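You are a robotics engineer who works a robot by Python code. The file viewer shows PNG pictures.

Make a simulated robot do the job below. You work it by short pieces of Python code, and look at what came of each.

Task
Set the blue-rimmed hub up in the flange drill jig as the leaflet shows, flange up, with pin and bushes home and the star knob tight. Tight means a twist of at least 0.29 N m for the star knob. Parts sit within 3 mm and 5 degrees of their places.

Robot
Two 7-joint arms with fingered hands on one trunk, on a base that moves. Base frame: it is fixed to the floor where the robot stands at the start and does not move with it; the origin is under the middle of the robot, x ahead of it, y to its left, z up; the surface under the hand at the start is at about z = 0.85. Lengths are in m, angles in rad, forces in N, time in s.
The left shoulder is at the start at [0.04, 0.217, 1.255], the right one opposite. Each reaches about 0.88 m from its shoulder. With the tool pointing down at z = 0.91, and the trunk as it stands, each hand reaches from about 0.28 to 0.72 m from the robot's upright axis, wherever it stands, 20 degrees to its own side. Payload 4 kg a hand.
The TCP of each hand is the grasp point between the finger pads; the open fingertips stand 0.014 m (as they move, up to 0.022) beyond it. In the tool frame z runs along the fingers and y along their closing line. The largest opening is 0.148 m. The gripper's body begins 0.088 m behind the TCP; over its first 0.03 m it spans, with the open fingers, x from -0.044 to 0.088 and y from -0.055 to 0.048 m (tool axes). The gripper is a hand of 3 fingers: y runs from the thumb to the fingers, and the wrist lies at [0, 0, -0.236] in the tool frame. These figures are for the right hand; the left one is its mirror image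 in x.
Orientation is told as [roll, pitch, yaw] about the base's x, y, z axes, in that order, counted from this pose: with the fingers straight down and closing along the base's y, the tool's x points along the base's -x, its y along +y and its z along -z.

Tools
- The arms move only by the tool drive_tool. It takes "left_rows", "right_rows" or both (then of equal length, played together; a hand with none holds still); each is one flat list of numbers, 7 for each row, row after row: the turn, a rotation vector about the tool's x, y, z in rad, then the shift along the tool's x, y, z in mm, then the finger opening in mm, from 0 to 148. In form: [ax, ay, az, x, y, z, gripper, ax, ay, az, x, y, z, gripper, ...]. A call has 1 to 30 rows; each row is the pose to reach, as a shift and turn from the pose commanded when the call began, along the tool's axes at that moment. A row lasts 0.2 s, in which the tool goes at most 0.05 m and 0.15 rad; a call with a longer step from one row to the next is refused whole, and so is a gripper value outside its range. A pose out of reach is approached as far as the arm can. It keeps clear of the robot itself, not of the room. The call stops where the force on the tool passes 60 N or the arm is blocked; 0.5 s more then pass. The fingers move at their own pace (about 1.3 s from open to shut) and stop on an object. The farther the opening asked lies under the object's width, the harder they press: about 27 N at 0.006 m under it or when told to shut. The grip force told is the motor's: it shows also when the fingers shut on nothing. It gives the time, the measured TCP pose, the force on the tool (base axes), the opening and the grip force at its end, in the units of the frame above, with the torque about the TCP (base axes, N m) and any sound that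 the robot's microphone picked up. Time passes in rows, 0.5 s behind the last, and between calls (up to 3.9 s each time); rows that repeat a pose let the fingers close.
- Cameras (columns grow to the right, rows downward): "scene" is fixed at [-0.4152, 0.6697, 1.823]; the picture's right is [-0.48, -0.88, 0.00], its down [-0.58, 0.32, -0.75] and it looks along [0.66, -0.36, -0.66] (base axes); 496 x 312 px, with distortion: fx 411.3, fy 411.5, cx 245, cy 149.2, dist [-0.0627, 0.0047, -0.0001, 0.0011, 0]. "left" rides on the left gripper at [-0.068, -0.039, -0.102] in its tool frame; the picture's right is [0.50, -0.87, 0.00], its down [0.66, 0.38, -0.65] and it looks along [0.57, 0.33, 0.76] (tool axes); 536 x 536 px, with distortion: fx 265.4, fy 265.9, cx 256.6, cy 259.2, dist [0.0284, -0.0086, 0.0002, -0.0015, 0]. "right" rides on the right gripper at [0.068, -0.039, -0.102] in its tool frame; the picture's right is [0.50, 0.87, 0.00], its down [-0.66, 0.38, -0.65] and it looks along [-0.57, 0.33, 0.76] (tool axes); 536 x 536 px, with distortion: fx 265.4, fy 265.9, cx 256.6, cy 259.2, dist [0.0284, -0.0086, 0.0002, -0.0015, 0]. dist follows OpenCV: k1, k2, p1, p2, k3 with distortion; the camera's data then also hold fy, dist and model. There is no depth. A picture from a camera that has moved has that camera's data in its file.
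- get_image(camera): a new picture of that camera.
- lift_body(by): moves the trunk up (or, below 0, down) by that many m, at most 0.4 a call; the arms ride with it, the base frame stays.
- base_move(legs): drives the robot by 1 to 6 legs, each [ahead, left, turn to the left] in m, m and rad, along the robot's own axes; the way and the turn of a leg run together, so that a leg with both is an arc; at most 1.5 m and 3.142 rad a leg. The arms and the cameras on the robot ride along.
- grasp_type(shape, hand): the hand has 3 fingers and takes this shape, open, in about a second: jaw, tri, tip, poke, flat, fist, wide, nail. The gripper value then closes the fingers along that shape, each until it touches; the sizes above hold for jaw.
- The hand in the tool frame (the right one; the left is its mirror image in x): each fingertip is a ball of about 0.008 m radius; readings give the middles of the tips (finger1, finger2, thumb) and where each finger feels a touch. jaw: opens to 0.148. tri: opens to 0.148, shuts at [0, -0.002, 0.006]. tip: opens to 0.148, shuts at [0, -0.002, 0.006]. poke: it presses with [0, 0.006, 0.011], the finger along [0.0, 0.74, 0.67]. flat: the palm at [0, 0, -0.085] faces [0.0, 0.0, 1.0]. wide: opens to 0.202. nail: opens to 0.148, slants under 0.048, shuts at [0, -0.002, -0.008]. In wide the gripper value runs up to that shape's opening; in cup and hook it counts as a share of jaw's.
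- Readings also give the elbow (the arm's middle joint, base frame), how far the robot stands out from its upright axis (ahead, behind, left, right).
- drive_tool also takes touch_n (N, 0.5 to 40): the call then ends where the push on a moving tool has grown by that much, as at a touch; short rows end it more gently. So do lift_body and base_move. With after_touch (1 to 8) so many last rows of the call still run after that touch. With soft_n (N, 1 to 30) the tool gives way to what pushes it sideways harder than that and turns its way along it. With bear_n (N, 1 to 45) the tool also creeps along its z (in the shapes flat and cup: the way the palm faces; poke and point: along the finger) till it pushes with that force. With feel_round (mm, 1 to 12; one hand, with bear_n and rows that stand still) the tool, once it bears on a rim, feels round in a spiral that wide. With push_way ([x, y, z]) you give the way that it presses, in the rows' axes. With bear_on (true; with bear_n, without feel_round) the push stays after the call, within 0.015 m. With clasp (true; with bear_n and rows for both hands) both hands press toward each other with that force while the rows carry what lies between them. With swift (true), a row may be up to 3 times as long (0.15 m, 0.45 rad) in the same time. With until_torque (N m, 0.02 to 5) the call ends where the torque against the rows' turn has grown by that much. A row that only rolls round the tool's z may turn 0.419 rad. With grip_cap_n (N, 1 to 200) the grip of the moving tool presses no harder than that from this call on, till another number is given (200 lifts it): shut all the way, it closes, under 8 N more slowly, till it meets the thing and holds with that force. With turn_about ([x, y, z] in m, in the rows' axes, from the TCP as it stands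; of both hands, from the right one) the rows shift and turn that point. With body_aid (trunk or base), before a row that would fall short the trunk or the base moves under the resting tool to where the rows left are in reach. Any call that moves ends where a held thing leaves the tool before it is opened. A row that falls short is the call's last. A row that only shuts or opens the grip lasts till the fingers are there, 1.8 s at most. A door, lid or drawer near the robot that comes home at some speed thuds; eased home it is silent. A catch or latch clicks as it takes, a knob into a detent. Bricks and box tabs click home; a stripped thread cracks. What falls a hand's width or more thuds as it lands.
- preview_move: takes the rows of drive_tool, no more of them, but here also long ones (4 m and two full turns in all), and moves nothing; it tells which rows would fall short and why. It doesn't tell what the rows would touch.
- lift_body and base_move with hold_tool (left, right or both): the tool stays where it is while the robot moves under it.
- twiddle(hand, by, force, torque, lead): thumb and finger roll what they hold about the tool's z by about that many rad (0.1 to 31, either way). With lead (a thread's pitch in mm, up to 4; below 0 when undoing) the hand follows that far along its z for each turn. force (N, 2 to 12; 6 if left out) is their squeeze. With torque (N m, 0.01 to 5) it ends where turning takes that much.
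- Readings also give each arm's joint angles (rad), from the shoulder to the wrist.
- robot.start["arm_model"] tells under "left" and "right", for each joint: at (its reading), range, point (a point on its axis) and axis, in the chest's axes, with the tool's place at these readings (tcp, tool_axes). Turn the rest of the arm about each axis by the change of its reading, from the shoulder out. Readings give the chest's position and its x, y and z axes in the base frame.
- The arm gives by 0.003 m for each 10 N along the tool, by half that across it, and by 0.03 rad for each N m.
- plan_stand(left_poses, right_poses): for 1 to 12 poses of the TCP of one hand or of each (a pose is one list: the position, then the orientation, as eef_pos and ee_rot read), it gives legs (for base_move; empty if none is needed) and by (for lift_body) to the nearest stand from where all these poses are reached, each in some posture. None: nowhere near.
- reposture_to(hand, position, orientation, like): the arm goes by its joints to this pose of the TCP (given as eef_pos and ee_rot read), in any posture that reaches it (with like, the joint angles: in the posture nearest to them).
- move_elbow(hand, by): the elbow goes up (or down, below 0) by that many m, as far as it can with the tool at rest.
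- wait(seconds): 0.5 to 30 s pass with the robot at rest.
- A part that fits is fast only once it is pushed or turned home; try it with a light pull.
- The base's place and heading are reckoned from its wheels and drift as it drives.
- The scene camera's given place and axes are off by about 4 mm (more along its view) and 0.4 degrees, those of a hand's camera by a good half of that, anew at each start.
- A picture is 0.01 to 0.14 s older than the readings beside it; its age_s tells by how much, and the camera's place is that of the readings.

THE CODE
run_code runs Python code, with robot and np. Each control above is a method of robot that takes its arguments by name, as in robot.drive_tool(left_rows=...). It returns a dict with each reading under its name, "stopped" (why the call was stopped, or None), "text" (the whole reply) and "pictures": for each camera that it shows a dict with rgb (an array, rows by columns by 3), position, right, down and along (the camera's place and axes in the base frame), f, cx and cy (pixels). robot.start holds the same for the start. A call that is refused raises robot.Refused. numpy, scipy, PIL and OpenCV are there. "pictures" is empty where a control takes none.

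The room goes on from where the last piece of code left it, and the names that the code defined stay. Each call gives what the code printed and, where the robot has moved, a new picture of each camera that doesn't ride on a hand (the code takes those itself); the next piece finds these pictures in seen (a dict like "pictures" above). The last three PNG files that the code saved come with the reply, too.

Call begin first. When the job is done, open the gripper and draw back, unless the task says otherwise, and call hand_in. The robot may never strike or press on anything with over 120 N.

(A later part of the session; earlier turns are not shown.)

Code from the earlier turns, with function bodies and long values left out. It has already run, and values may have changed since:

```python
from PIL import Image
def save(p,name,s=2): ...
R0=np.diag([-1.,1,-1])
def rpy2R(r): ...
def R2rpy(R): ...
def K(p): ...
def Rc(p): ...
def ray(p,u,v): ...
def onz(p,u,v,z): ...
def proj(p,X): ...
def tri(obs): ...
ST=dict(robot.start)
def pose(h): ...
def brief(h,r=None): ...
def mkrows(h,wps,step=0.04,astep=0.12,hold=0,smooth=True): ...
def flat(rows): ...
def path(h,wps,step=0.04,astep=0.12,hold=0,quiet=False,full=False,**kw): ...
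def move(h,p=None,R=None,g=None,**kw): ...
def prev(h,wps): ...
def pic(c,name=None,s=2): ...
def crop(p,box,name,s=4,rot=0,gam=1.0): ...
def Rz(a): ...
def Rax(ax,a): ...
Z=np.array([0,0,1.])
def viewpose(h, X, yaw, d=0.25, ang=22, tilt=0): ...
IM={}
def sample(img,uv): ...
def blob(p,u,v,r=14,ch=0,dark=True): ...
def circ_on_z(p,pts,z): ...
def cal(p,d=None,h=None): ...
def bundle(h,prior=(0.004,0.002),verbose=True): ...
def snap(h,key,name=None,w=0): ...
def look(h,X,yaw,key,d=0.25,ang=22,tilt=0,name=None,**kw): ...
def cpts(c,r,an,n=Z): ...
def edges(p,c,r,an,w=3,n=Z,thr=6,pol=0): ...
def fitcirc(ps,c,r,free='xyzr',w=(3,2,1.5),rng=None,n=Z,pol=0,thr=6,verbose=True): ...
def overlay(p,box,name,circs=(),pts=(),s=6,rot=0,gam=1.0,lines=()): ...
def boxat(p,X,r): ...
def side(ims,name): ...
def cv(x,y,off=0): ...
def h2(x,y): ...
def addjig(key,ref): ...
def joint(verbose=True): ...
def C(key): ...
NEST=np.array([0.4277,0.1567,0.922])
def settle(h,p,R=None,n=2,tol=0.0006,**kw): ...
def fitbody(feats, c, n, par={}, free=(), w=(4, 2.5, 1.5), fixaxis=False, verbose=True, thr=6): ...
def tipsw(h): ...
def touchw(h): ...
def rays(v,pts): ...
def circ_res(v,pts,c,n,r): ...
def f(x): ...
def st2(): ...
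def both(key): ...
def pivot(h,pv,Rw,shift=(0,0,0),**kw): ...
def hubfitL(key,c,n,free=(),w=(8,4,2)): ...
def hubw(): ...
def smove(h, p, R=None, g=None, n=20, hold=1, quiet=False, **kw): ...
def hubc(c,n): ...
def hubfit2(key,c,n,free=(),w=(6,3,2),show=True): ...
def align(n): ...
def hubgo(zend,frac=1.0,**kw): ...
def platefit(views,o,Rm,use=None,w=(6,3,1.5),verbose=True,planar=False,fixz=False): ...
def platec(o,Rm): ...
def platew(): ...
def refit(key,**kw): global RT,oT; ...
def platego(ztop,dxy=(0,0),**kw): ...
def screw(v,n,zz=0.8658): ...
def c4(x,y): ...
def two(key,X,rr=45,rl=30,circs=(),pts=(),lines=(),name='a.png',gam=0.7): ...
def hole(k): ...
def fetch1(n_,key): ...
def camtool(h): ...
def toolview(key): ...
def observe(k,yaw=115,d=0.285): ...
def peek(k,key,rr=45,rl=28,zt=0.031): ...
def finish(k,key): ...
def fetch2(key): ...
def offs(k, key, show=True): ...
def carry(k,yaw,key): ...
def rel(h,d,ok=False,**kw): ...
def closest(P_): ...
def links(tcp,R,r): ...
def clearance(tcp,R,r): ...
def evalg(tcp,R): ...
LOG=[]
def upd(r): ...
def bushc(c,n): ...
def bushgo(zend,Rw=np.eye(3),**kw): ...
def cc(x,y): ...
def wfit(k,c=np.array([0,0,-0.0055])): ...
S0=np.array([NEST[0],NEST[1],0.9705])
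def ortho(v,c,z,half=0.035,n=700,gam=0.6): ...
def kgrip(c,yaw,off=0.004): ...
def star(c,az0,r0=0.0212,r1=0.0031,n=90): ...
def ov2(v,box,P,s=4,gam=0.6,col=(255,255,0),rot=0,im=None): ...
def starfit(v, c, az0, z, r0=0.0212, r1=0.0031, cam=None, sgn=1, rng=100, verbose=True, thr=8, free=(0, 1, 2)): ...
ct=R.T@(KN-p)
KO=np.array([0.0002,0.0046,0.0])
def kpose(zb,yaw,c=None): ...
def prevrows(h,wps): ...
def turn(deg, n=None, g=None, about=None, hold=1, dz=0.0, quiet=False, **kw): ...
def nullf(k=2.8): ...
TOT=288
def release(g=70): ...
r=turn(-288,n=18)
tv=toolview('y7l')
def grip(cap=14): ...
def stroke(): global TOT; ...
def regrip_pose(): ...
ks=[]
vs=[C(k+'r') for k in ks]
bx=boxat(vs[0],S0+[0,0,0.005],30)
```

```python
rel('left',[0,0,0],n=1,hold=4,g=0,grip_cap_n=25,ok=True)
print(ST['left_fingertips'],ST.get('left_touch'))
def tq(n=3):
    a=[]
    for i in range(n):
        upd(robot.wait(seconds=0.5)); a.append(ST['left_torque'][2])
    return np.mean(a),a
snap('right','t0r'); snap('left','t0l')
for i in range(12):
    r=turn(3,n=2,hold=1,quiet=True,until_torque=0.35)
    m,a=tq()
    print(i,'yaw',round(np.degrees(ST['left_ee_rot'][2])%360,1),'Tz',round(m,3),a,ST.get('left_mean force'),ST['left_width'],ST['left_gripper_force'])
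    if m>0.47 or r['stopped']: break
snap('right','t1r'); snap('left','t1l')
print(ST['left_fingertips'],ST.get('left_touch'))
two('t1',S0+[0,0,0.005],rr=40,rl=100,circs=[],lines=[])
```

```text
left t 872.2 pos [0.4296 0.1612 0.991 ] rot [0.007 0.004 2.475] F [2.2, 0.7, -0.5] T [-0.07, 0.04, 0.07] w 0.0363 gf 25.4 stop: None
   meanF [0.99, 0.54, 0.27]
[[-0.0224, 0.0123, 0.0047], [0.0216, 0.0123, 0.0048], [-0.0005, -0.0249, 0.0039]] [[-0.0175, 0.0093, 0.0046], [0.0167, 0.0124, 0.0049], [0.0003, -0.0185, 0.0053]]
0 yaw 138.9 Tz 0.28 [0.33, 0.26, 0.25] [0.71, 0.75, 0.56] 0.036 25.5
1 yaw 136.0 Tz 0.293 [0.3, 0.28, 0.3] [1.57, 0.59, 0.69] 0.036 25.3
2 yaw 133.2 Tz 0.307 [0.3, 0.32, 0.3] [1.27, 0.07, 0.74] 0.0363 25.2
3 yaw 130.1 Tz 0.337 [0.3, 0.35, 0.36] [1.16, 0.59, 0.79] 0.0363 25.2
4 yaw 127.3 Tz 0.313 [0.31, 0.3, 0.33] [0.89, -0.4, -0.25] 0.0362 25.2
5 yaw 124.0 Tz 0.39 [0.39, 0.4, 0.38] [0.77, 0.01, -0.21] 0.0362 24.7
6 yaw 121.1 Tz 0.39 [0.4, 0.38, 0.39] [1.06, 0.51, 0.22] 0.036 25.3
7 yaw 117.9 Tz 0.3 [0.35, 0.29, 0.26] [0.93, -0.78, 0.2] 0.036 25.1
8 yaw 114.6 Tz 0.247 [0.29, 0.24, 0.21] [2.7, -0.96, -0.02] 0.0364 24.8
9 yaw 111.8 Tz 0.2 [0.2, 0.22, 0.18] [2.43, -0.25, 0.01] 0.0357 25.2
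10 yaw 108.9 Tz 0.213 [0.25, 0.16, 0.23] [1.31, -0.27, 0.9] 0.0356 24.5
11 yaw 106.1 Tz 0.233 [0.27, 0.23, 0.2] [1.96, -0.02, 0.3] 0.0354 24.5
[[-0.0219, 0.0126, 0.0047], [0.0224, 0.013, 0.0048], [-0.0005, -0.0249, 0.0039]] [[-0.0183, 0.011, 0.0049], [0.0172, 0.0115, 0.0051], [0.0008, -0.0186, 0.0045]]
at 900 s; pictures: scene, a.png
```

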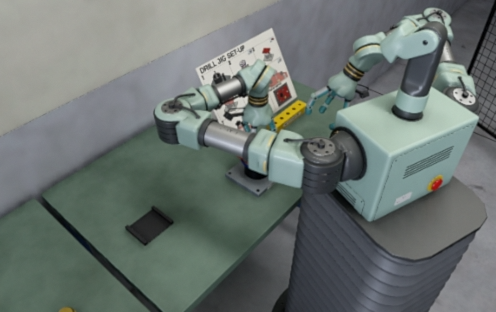

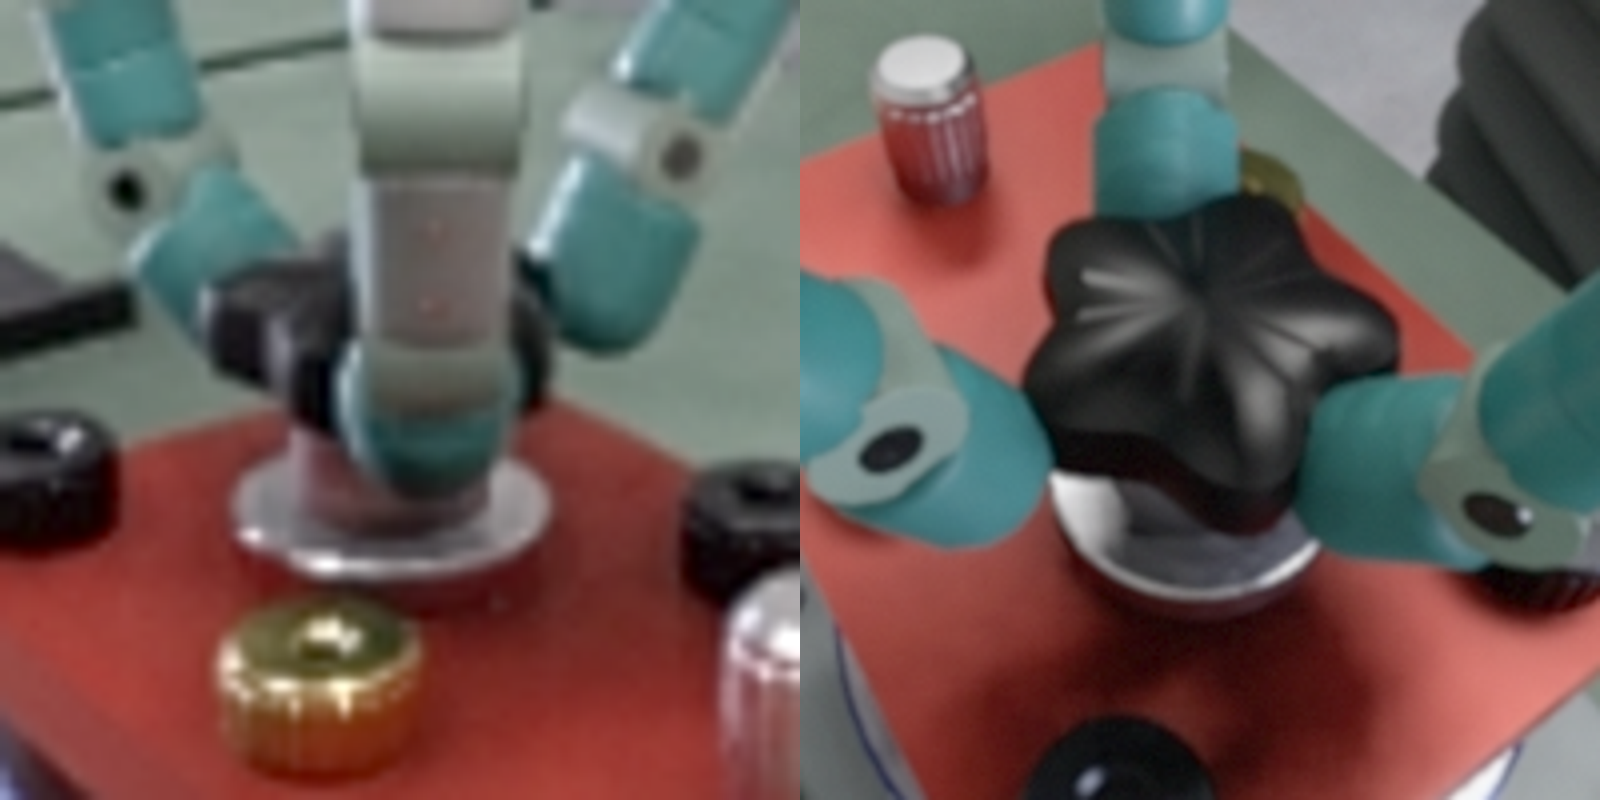

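```python
print([l for t in LOG[-70:] for l in t.split('\n') if any(w in l.lower() for w in ['sound','heard','crack','click','micro'])])
print(LOG[-1])
for k in ['t0l','t1l']: starfit(toolview(k),ct,-90,ct[2])
vs=[C(k) for k in [ks[1]+'r','t0r','t1r']]
bx=boxat(vs[0],S0-[0,0,0.02],100)
side([overlay(v,bx,None,s=3,gam=0.7,rot=180) for v in vs],'a.png')
side([Image.fromarray(IM[k]['rgb']).resize((800,800)) for k in ['t0l','t1l']],'b.png')
```

```text
[]
time_s: 900.2
left_eef_pos: [0.4333, 0.1584, 0.9903]
left_ee_rot: [0.005, 0.004, 1.852]
left_ft_force: [1.3, 0.0, -1.3]
left_mean force: [1.96, -0.02, 0.3]
left_torque: [-0.05, 0.01, 0.2]
left_width: 0.0354
left_gripper_force: 24.5
left_shape: jaw
left_fingertips: [[-0.0219, 0.0126, 0.0047], [0.0224, 0.013, 0.0048], [-0.0005, -0.0249, 0.0039]]
left_touch: [[-0.0183, 0.011, 0.0049], [0.0172, 0.0115, 0.0051], [0.0008, -0.0186, 0.0045]]
left_joint angles: [1.553, 0.709, -1.489, 2.168, -2.206, 2.0, 1.079]
left_elbow: [0.3672, 0.4331, 1.2091]
right_eef_pos: [0.3772, -0.0401, 1.0614]
right_ee_rot: [0.274, -0.436, 0.724]
right_ft_force: [0.1, 1.4, 0.3]
right_mean force: [-0.03, 0.02, -0.05]
right_torque: [0.02, 0.02, -0.02]
right_width: 0.0791
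right_gripper_force: 0.0
right_shape: jaw
right_fingertips: [[0.0407, 0.0242, 0.0061], [-0.0403, 0.0243, 0.0065], [0.0003, -0.0477, 0.0061]]
right_joint angles: [1.806, 0.705, -1.604, 2.461, -1.953, 1.237, 2.264]
right_elbow: [0.3589, -0.4302, 1.2816]
trunk travel left (down, up): [-0.384, 0.122]
robot x, y, heading: [0.0299, 0.0012, 0.001]
stands out: [0.47, 0.276, 0.497, 0.494]
chest position: [0.0357, -0.001, 1.2122]
chest axes: [[1.0, 0.0001, -0.0047], [-0.0001, 1.0, -0.0001], [0.0047, 0.0001, 1.0]]
star [-0.0014  0.0042] -92.1 63 0.19
star [-0.0014  0.0042] -91.9 96 0.24
at 900 s; pictures: a.png, b.png
```

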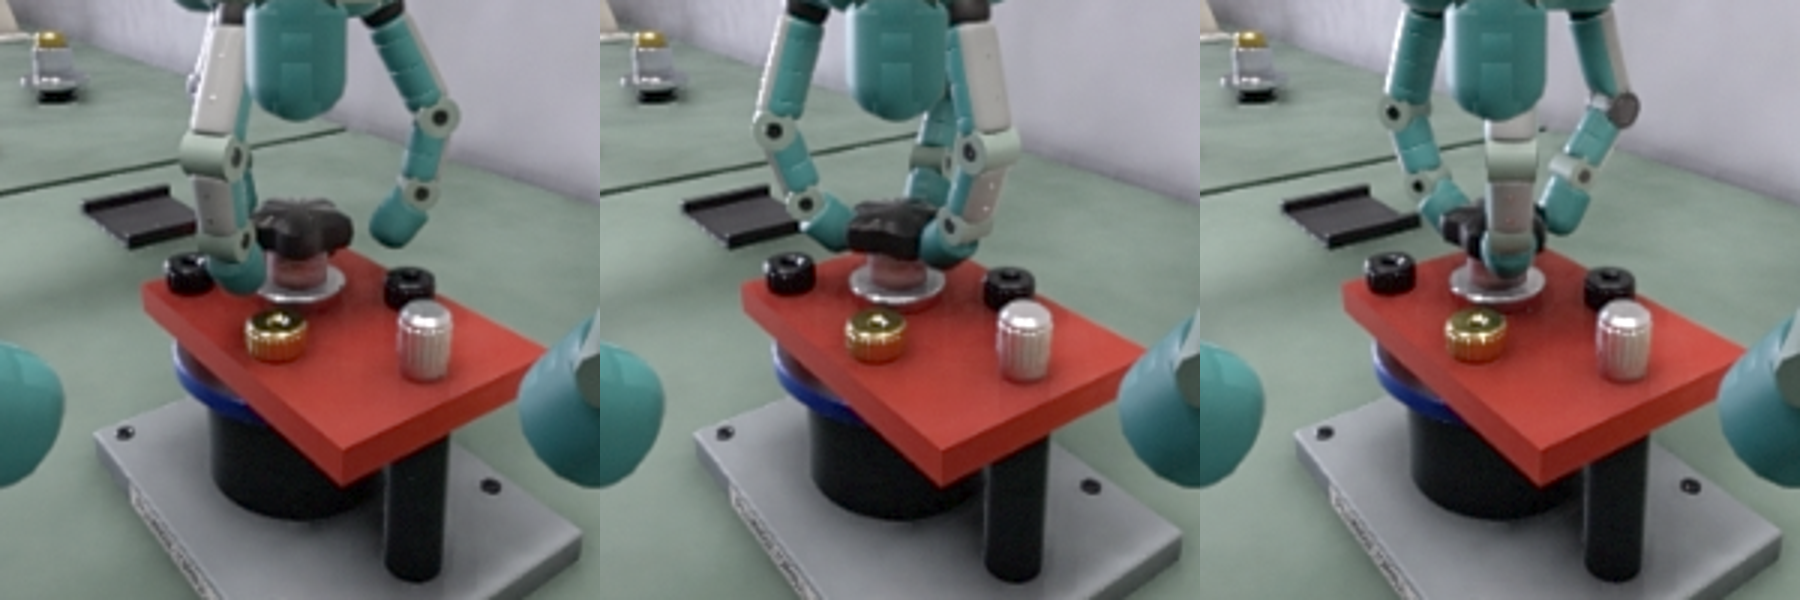

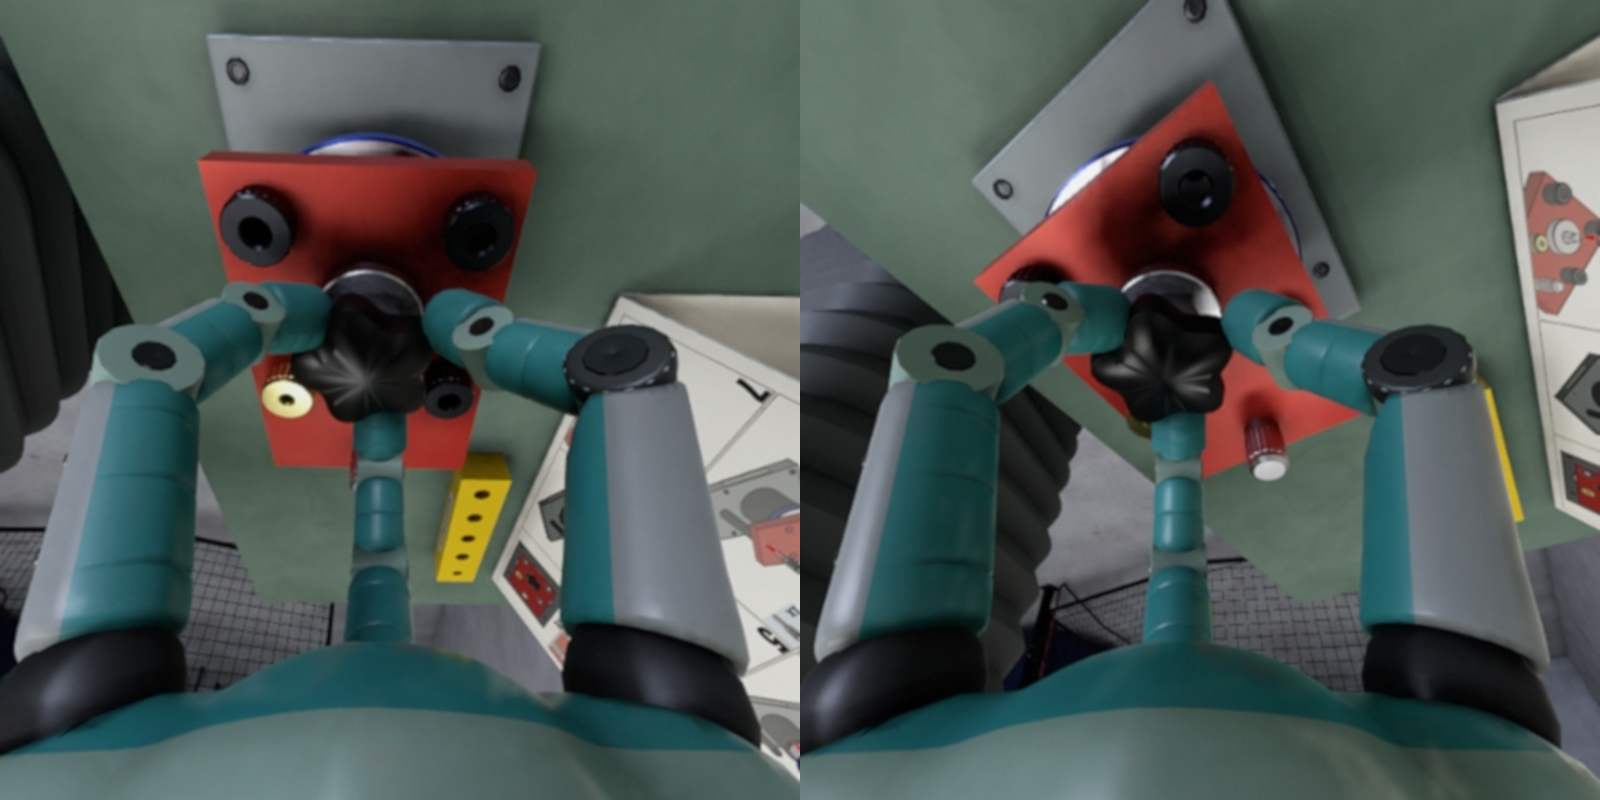

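```python
for i in range(10):
    r=turn(4,n=3,hold=0,quiet=True,until_torque=0.4)
    t0=ST['left_torque'][2]
    m,a=tq(2)
    print(i,'yaw',round(np.degrees(ST['left_ee_rot'][2])%360,1),'T0',t0,'Tz',round(m,3),a,ST.get('left_mean force'),ST['left_width'],ST['left_gripper_force'])
    if m>0.47 or r['stopped']: break
snap('right','t2r'); snap('left','t2l')
print(ST['left_fingertips'],ST.get('left_touch'))
starfit(toolview('t2l'),ct,-90,ct[2])
two('t2',S0+[0,0,0.005],rr=40,rl=100,circs=[],lines=[])
```

```text
0 yaw 101.9 T0 0.36 Tz 0.28 [0.29, 0.27] [2.94, -0.79, -0.12] 0.0354 25.0
1 yaw 98.1 T0 0.42 Tz 0.295 [0.32, 0.27] [2.68, -1.64, 0.16] 0.0354 25.2
2 yaw 94.1 T0 0.41 Tz 0.325 [0.33, 0.32] [0.89, 0.14, 0.57] 0.0356 24.9
3 yaw 90.0 T0 0.45 Tz 0.33 [0.37, 0.29] [2.97, -0.87, 0.03] 0.0349 25.5
4 yaw 86.1 T0 0.47 Tz 0.36 [0.37, 0.35] [2.5, -0.72, 0.81] 0.0348 25.3
5 yaw 82.3 T0 0.46 Tz 0.35 [0.39, 0.31] [2.93, -0.84, 0.6] 0.0349 24.4
6 yaw 78.0 T0 0.43 Tz 0.355 [0.37, 0.34] [2.6, -1.0, 0.7] 0.0349 25.1
7 yaw 74.6 T0 0.54 Tz 0.54 [0.51, 0.57] [3.26, -0.48, 0.18] 0.0349 25.1
[[-0.0207, 0.0145, 0.0053], [0.0228, 0.012, 0.005], [-0.0001, -0.022, 0.0054]] [[-0.0169, 0.0109, 0.0054], [0.0176, 0.0127, 0.0046], [0.0, -0.019, 0.0049]]
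star [-0.0008  0.0041] -96.3 72 0.22
at 916 s; pictures: scene, a.png
```

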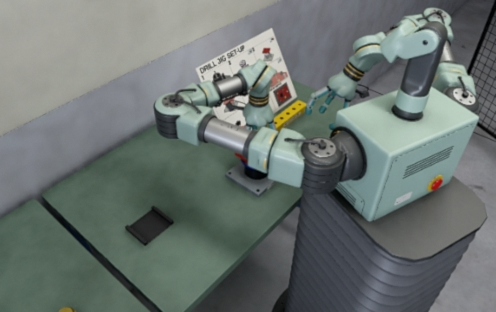

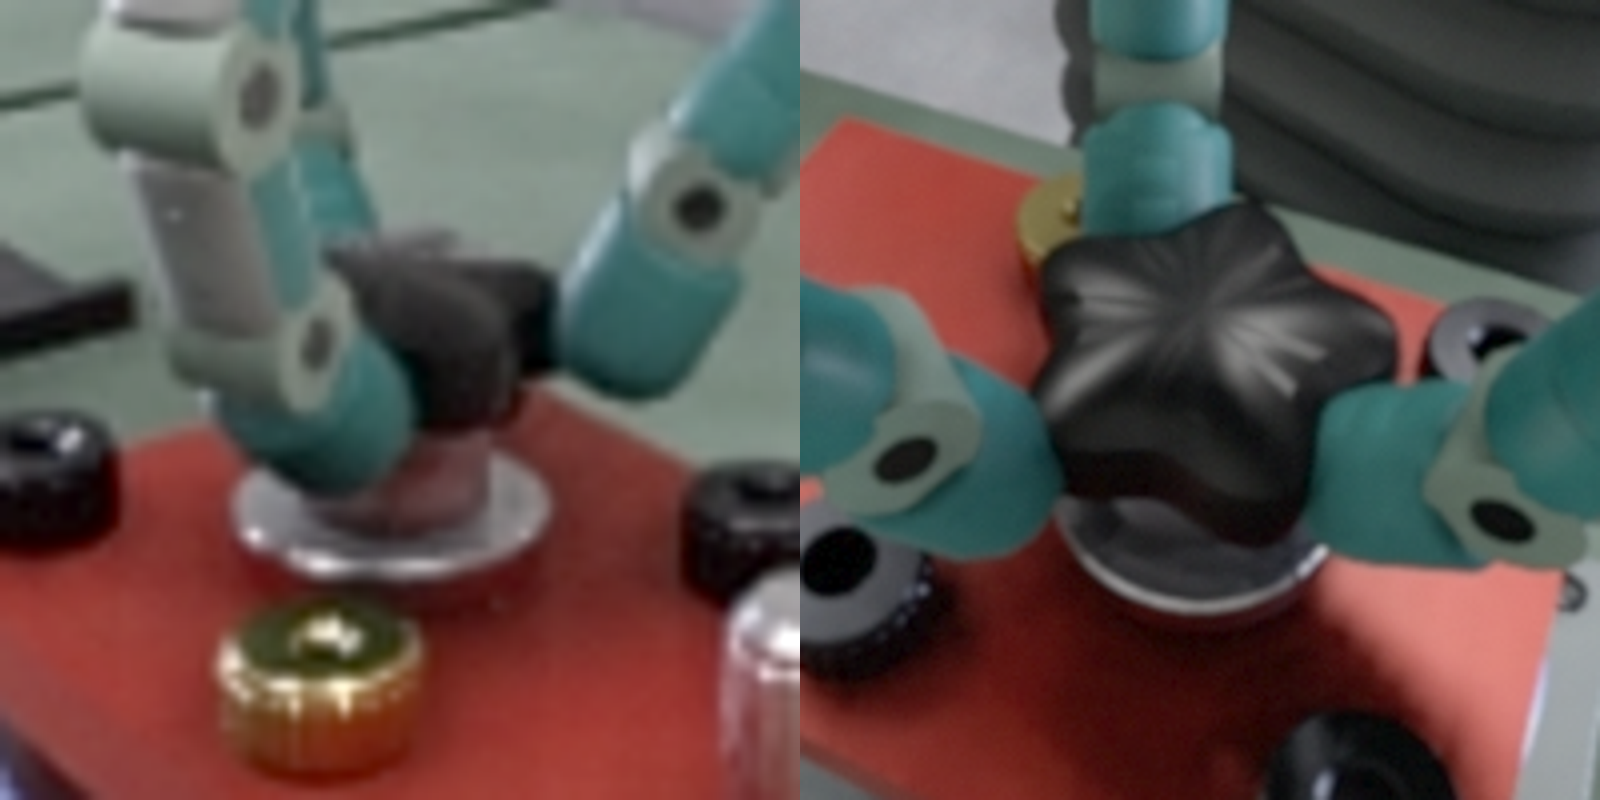

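```python
upd(robot.wait(seconds=3)); m,a=tq(4); print('rest',m,a)
for i in range(3):
    if m>0.62: break
    r=turn(2.5,n=2,hold=0,quiet=True,until_torque=0.3)
    t0=ST['left_torque'][2]
    m,a=tq(3)
    snap('left','t3l'); ka=starfit(toolview('t3l'),ct,-96,ct[2],verbose=False)[2]
    yw=np.degrees(ST['left_ee_rot'][2])%360
    print(i,'yaw',round(yw,1),'knob az',round(yw-180-ka,1),'T0',t0,'Tz',round(m,3),a,ST.get('left_mean force'),ST['left_width'],ST['left_gripper_force'])
    if r['stopped']: break
print('t2 knob az',74.6-180+96.3,'t1',106.1-180+91.9)
snap('right','t3r')
two('t3',S0+[0,0,0.005],rr=40,rl=100,circs=[],lines=[])
```

```text
rest 0.645 [0.64, 0.61, 0.67, 0.66]
t2 knob az -9.100000000000009 t1 18.0
Traceback (most recent call last):
  File "code135", line 13, in <module>
    two('t3',S0+[0,0,0.005],rr=40,rl=100,circs=[],lines=[])
    ~~~^^^^^^^^^^^^^^^^^^^^^^^^^^^^^^^^^^^^^^^^^^^^^^^^^^^^
  File "code64", line 10, in two
    vr,vl=C(key+'r'),C(key+'l')
                     ~^^^^^^^^^
  File "code20", line 21, in C
    p=IM[key]; return cal(p,CAL[p['h']]+p.get('e',0))
      ~~^^^^^
KeyError: 't3l'
at 921 s; pictures: scene
```

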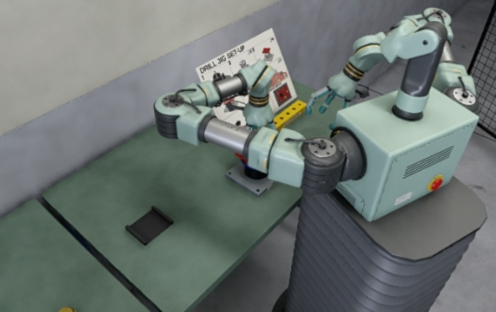

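```python
def kaz(key):
    snap('left',key); ka=starfit(toolview(key),ct,-96,ct[2],verbose=False)[2]
    yw=np.degrees(ST['left_ee_rot'][2])%360
    return round(yw,1),round(yw-180-ka,1)
print('now',kaz('t3l'))
for i in range(2):
    r=turn(2.0,n=2,hold=0,quiet=True,until_torque=0.3)
    t0=ST['left_torque'][2]
    m,a=tq(5)
    print(i,kaz('t3l'),'T0',t0,'Tz',round(m,3),a,ST.get('left_mean force'),ST['left_width'],ST['left_gripper_force'])
    if r['stopped'] or m>0.72: break
snap('right','t3r')
two('t3',S0+[0,0,0.005],rr=40,rl=100,circs=[],lines=[])
```

```text
now (np.float64(74.8), np.float64(-8.7))
0 (np.float64(72.8), np.float64(-9.1)) T0 0.67 Tz 0.706 [0.68, 0.7, 0.7, 0.71, 0.74] [0.47, -0.72, 0.91] 0.0349 25.2
1 (np.float64(70.8), np.float64(-8.7)) T0 0.69 Tz 0.77 [0.72, 0.78, 0.75, 0.8, 0.8] [-1.94, -3.87, 0.4] 0.0349 25.0
at 928 s; pictures: scene, a.png
```

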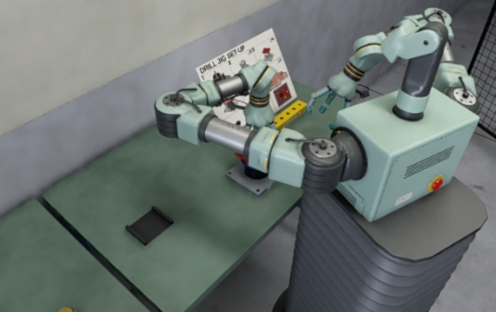

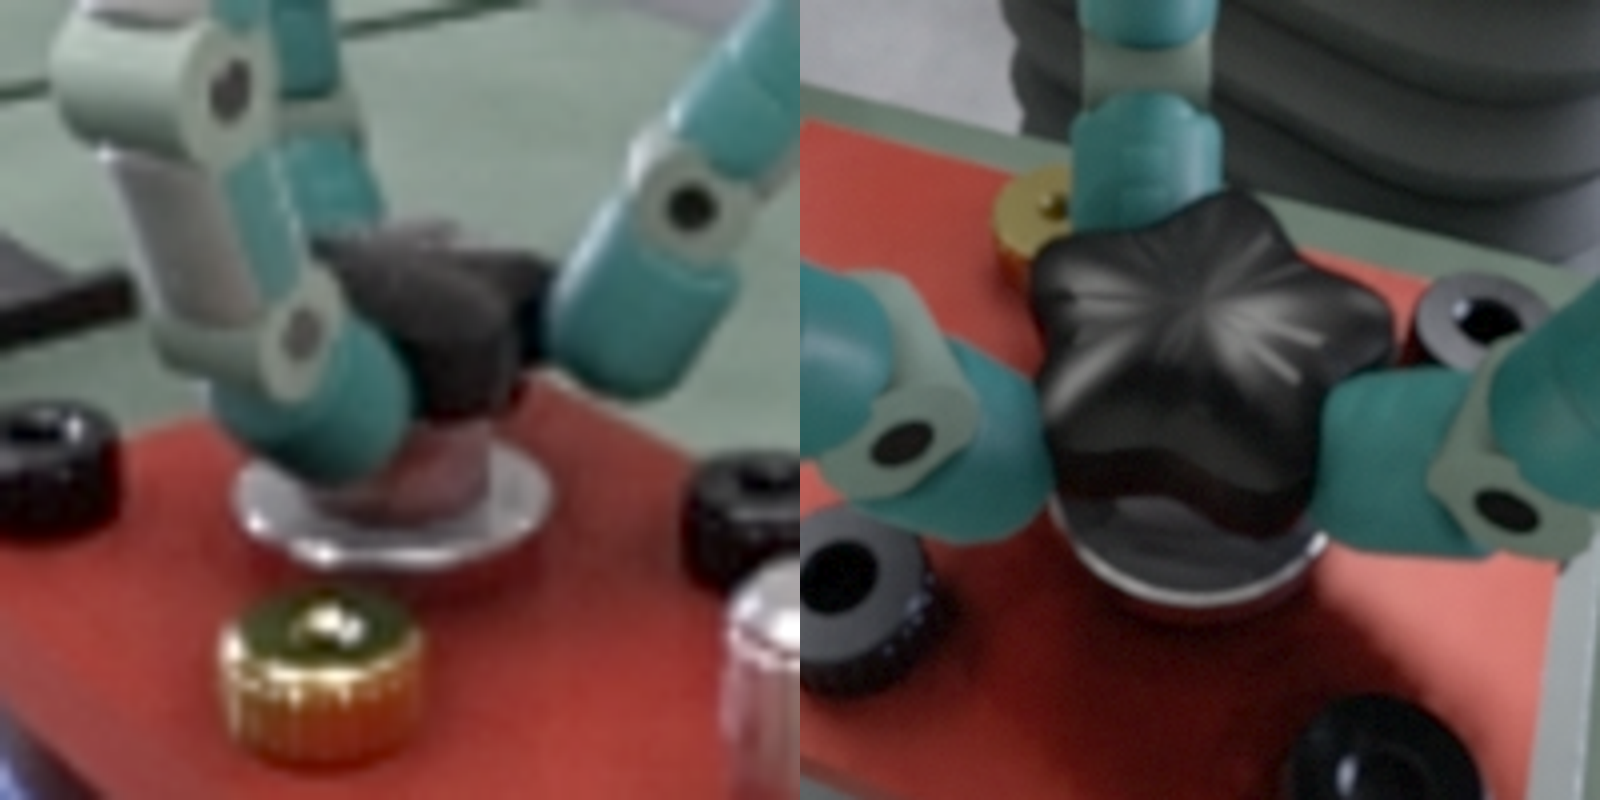

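```python
r=turn(-3,n=2,hold=1,quiet=True); print(tq(2))
release(72)
print('after release',kaz('t4l'),tq(1))
rel('left',[0,0,0.06],n=6,hold=1)
snap('right','f0r',w=0.5); snap('left','f0l')
print(starfit(C('f0l'),NEST,-8.7,0.9606+0.0285))
two('f0',S0-[0,0,0.01],rr=80,rl=170,circs=[],lines=[])
```

```text
(np.float64(0.6), [0.59, 0.61])
open 0.0715 None
after release (np.float64(74.2), np.float64(-16.1)) (np.float64(-0.03), [-0.03])
left t 934.1 pos [0.4311 0.1568 1.0516] rot [-0.003  0.009  1.266] F [0.8, 0.2, 0.3] T [0.01, 0.02, 0.01] w 0.0715 gf 0.0 stop: None
   meanF None
star [0.4282 0.1584] -9.0 74 0.18
(np.float64(0.42823842817457464), np.float64(0.15839489013152022), np.float64(-9.003809836269793))
at 935 s; pictures: scene, a.png
```

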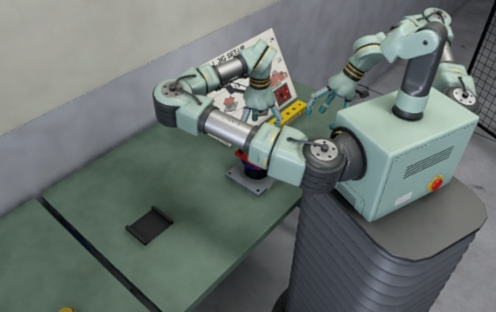

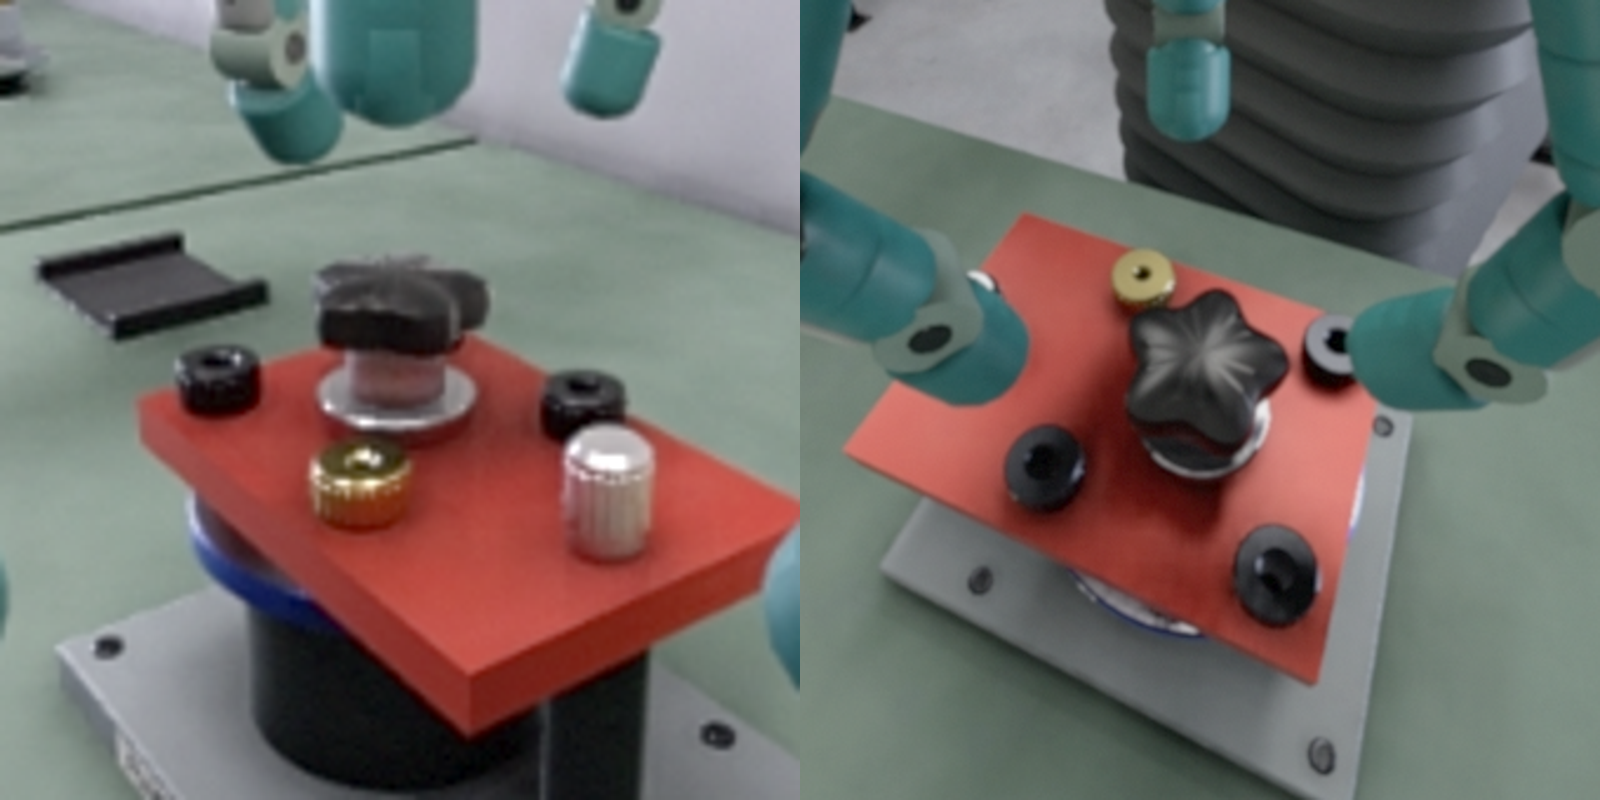

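```python
move('left',np.array([0.42,0.24,1.09]),Rz(115)@R0,80,step=0.03,astep=0.1)
pv,Rv=viewpose('left',S0-[0,0,0.015],115,d=0.27,ang=25,tilt=48); print(pv)
move('left',pv,Rv,80,step=0.025,astep=0.08,hold=1)
snap('left','f1l',w=0.8); snap('right','f1r')
cs=[np.r_[hole(k)[:2],0.966,0.011] for k in 'ABCD']+[np.r_[hole('pin')[:2],0.979,0.009]]
two('f1',S0-[0,0,0.025],rr=100,rl=100,circs=[],lines=[])
v=C('f1l'); overlay(v,boxat(v,S0-[0,0,0.015],70),'b.png',circs=cs,s=8,gam=0.7,rot=180)
Image.fromarray(IM['f1r']['rgb']).rotate(180).resize((1072,1072),Image.BICUBIC).save('c.png')
```

```text
left t 936.7 pos [0.4208 0.2399 1.0891] rot [-0.003 -0.002  2.006] F [0.7, -0.4, 0.0] T [0.01, 0.04, 0.0] w 0.0795 gf 0.1 stop: None
[0.4393 0.2861 1.0244]
left t 940.0 pos [0.4381 0.2853 1.0262] rot [0.504 0.701 2.194] F [-0.5, -0.1, 0.2] T [-0.01, 0.02, 0.04] w 0.0795 gf 0.1 stop: None
at 941 s; pictures: scene, a.png, b.png, c.png
```

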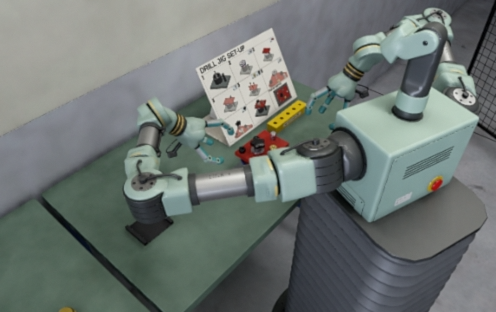

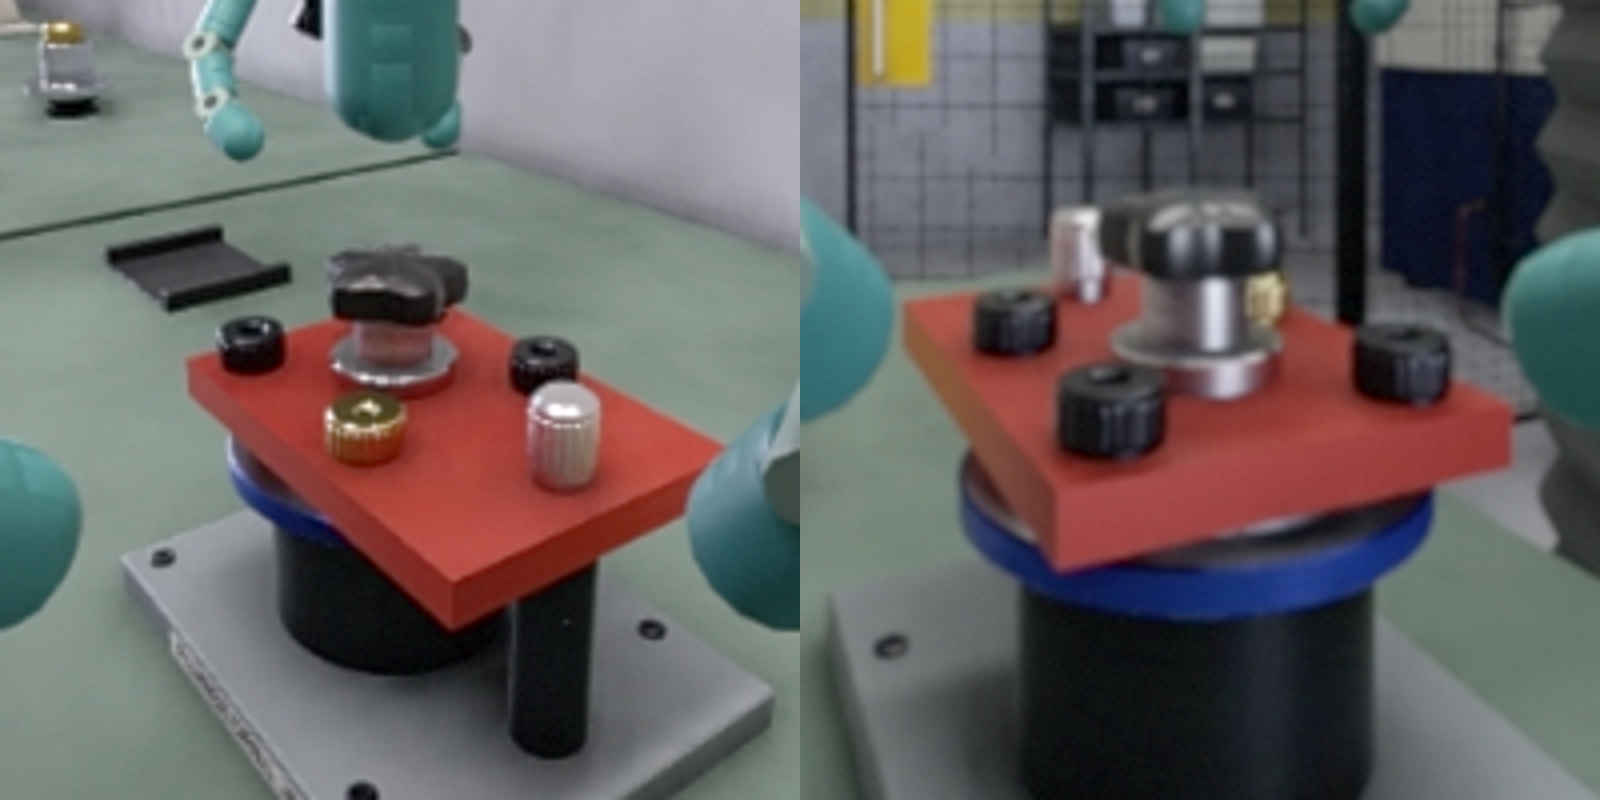

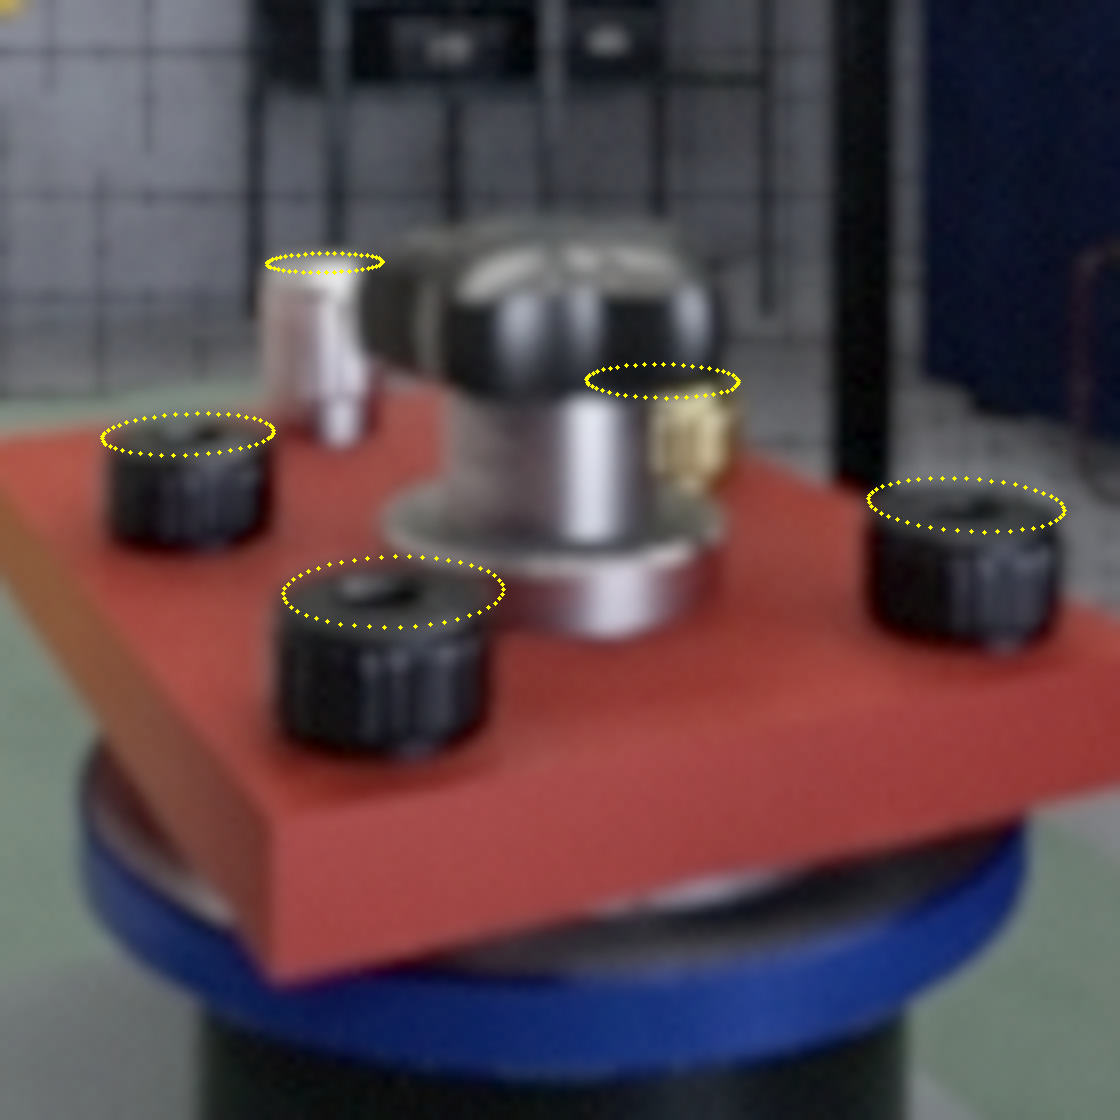

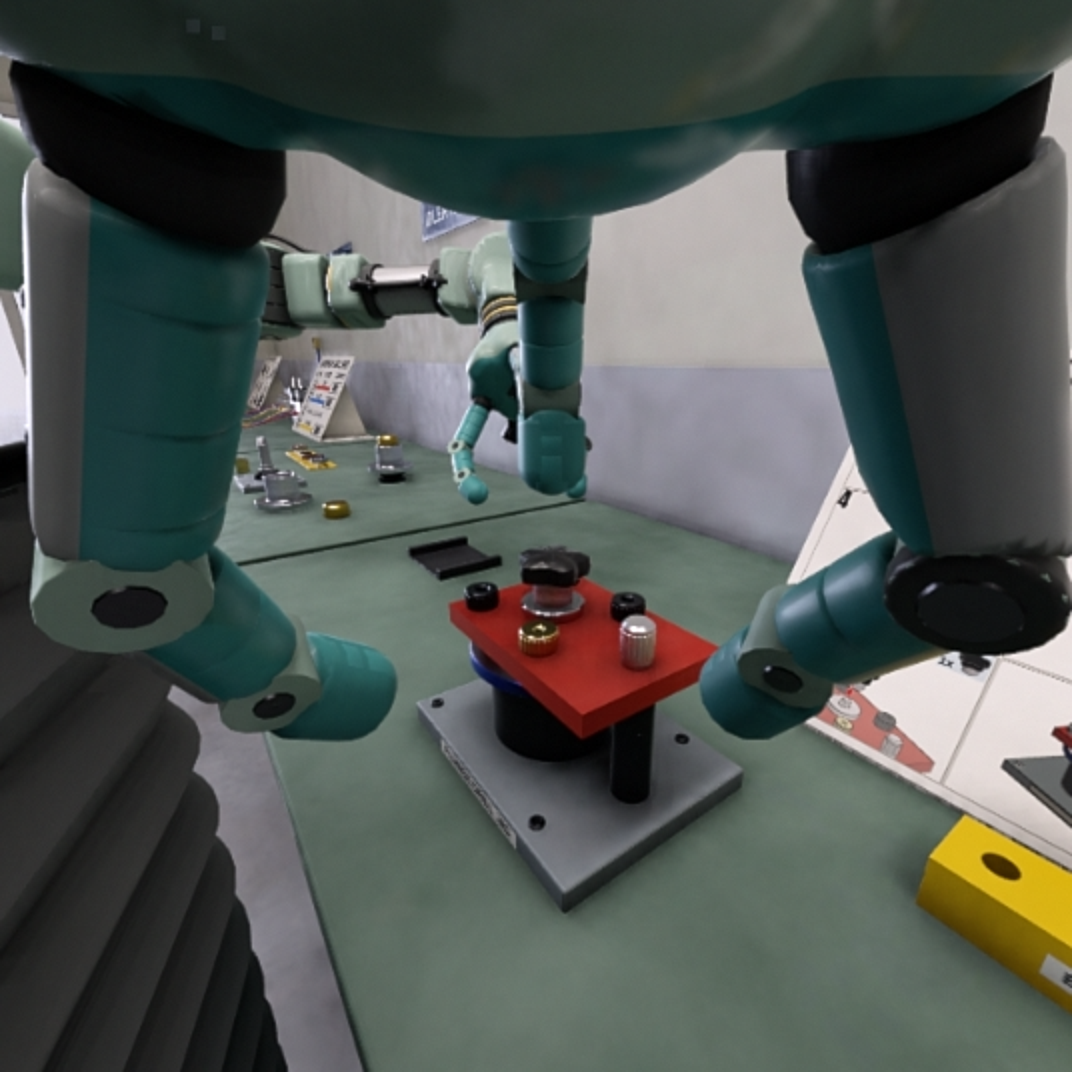

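```python
move('right',np.array([0.45,-0.22,1.12]),Rz(45)@R0,148,step=0.03,astep=0.1,hold=1,grip_cap_n=200)
move('left',np.array([0.43,0.26,1.11]),Rz(130)@R0,148,step=0.03,astep=0.1,grip_cap_n=200)
Rl=Rax(np.cross(Rz(205)@R0@np.array([0.866,0.5,0]),Z),20)@Rz(205)@R0
prev('left',[(np.array([0.50,0.14,1.11]),Rl,148)])
print([k for k in IM if IM[k].get('h')][:40])
```

```text
right t 942.8 pos [ 0.4501 -0.2195  1.1201] rot [ 0.006 -0.003  0.787] F [1.1, 0.5, 0.0] T [0.0, 0.05, 0.0] w 0.1475 gf 0.1 stop: None
left t 945.7 pos [0.4308 0.2597 1.1098] rot [-0.001 -0.004  2.272] F [0.7, -0.2, -0.2] T [-0.02, -0.01, -0.02] w 0.1474 gf 0.1 stop: None
every row is in reach
left fingertips at the last pose, as now bent (base frame): [[0.458, 0.073, 1.091], [0.579, 0.134, 1.133], [0.47, 0.215, 1.09]]
['pl1', 'pl2', 'h1', 'h2', 'pl3', 'pl4', 'pl4b', 'j1', 'j2', 'j3', 'k1', 'k2', 'k3', 'k4', 'k5', 'k6', 'k7', 'k8', 'r1', 't', 'h3', 'h4', 'h5', 'h6', 'h7', 'h8', 'h9', 'h10', 'h11', 'h12', 'h13r', 'h13l', 'h14r', 'h14l', 'h15r', 'h15l', 'h16r', 'h16l', 'h17l', 'h17r']
at 946 s; pictures: scene
```

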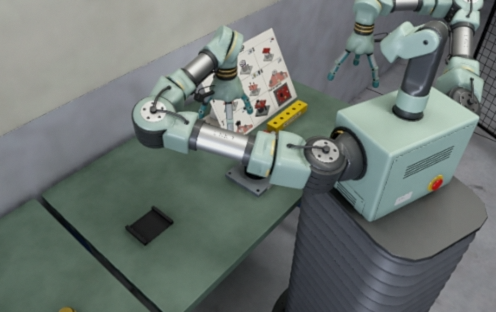

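```python
move('left',np.array([0.49,0.13,1.11]),Rl,148,step=0.03,astep=0.1,hold=1)
snap('left','f2l',w=0.7)
Image.fromarray(IM['f2l']['rgb']).rotate(180).resize((1340,1340),Image.BICUBIC).save('a.png')
path('left',[(np.array([0.44,0.26,1.12]),Rz(160)@R0,148),(np.array([0.43,0.42,1.12]),Rz(100)@R0,148)],step=0.03,astep=0.1,hold=1)
upd(robot.wait(seconds=2))
snap('left','f3l'); snap('right','f3r')
vs=[C('f3l'),C('f3r')]
side([overlay(v,boxat(v,S0-[0,0,0.03],90),None,s=4,gam=0.8,rot=180) for v in vs],'b.png')
```

```text
left t 949.6 pos [0.4911 0.1306 1.1096] rot [ 0.183  0.3   -2.684] F [-0.2, -0.6, 0.4] T [-0.03, 0.02, 0.01] w 0.1474 gf 0.2 stop: None
left t 955.4 pos [0.4272 0.4194 1.121 ] rot [0.002 0.003 1.755] F [0.0, 0.5, 0.1] T [0.0, 0.02, 0.01] w 0.1474 gf 0.0 stop: None
at 957 s; pictures: scene, a.png, b.png
```

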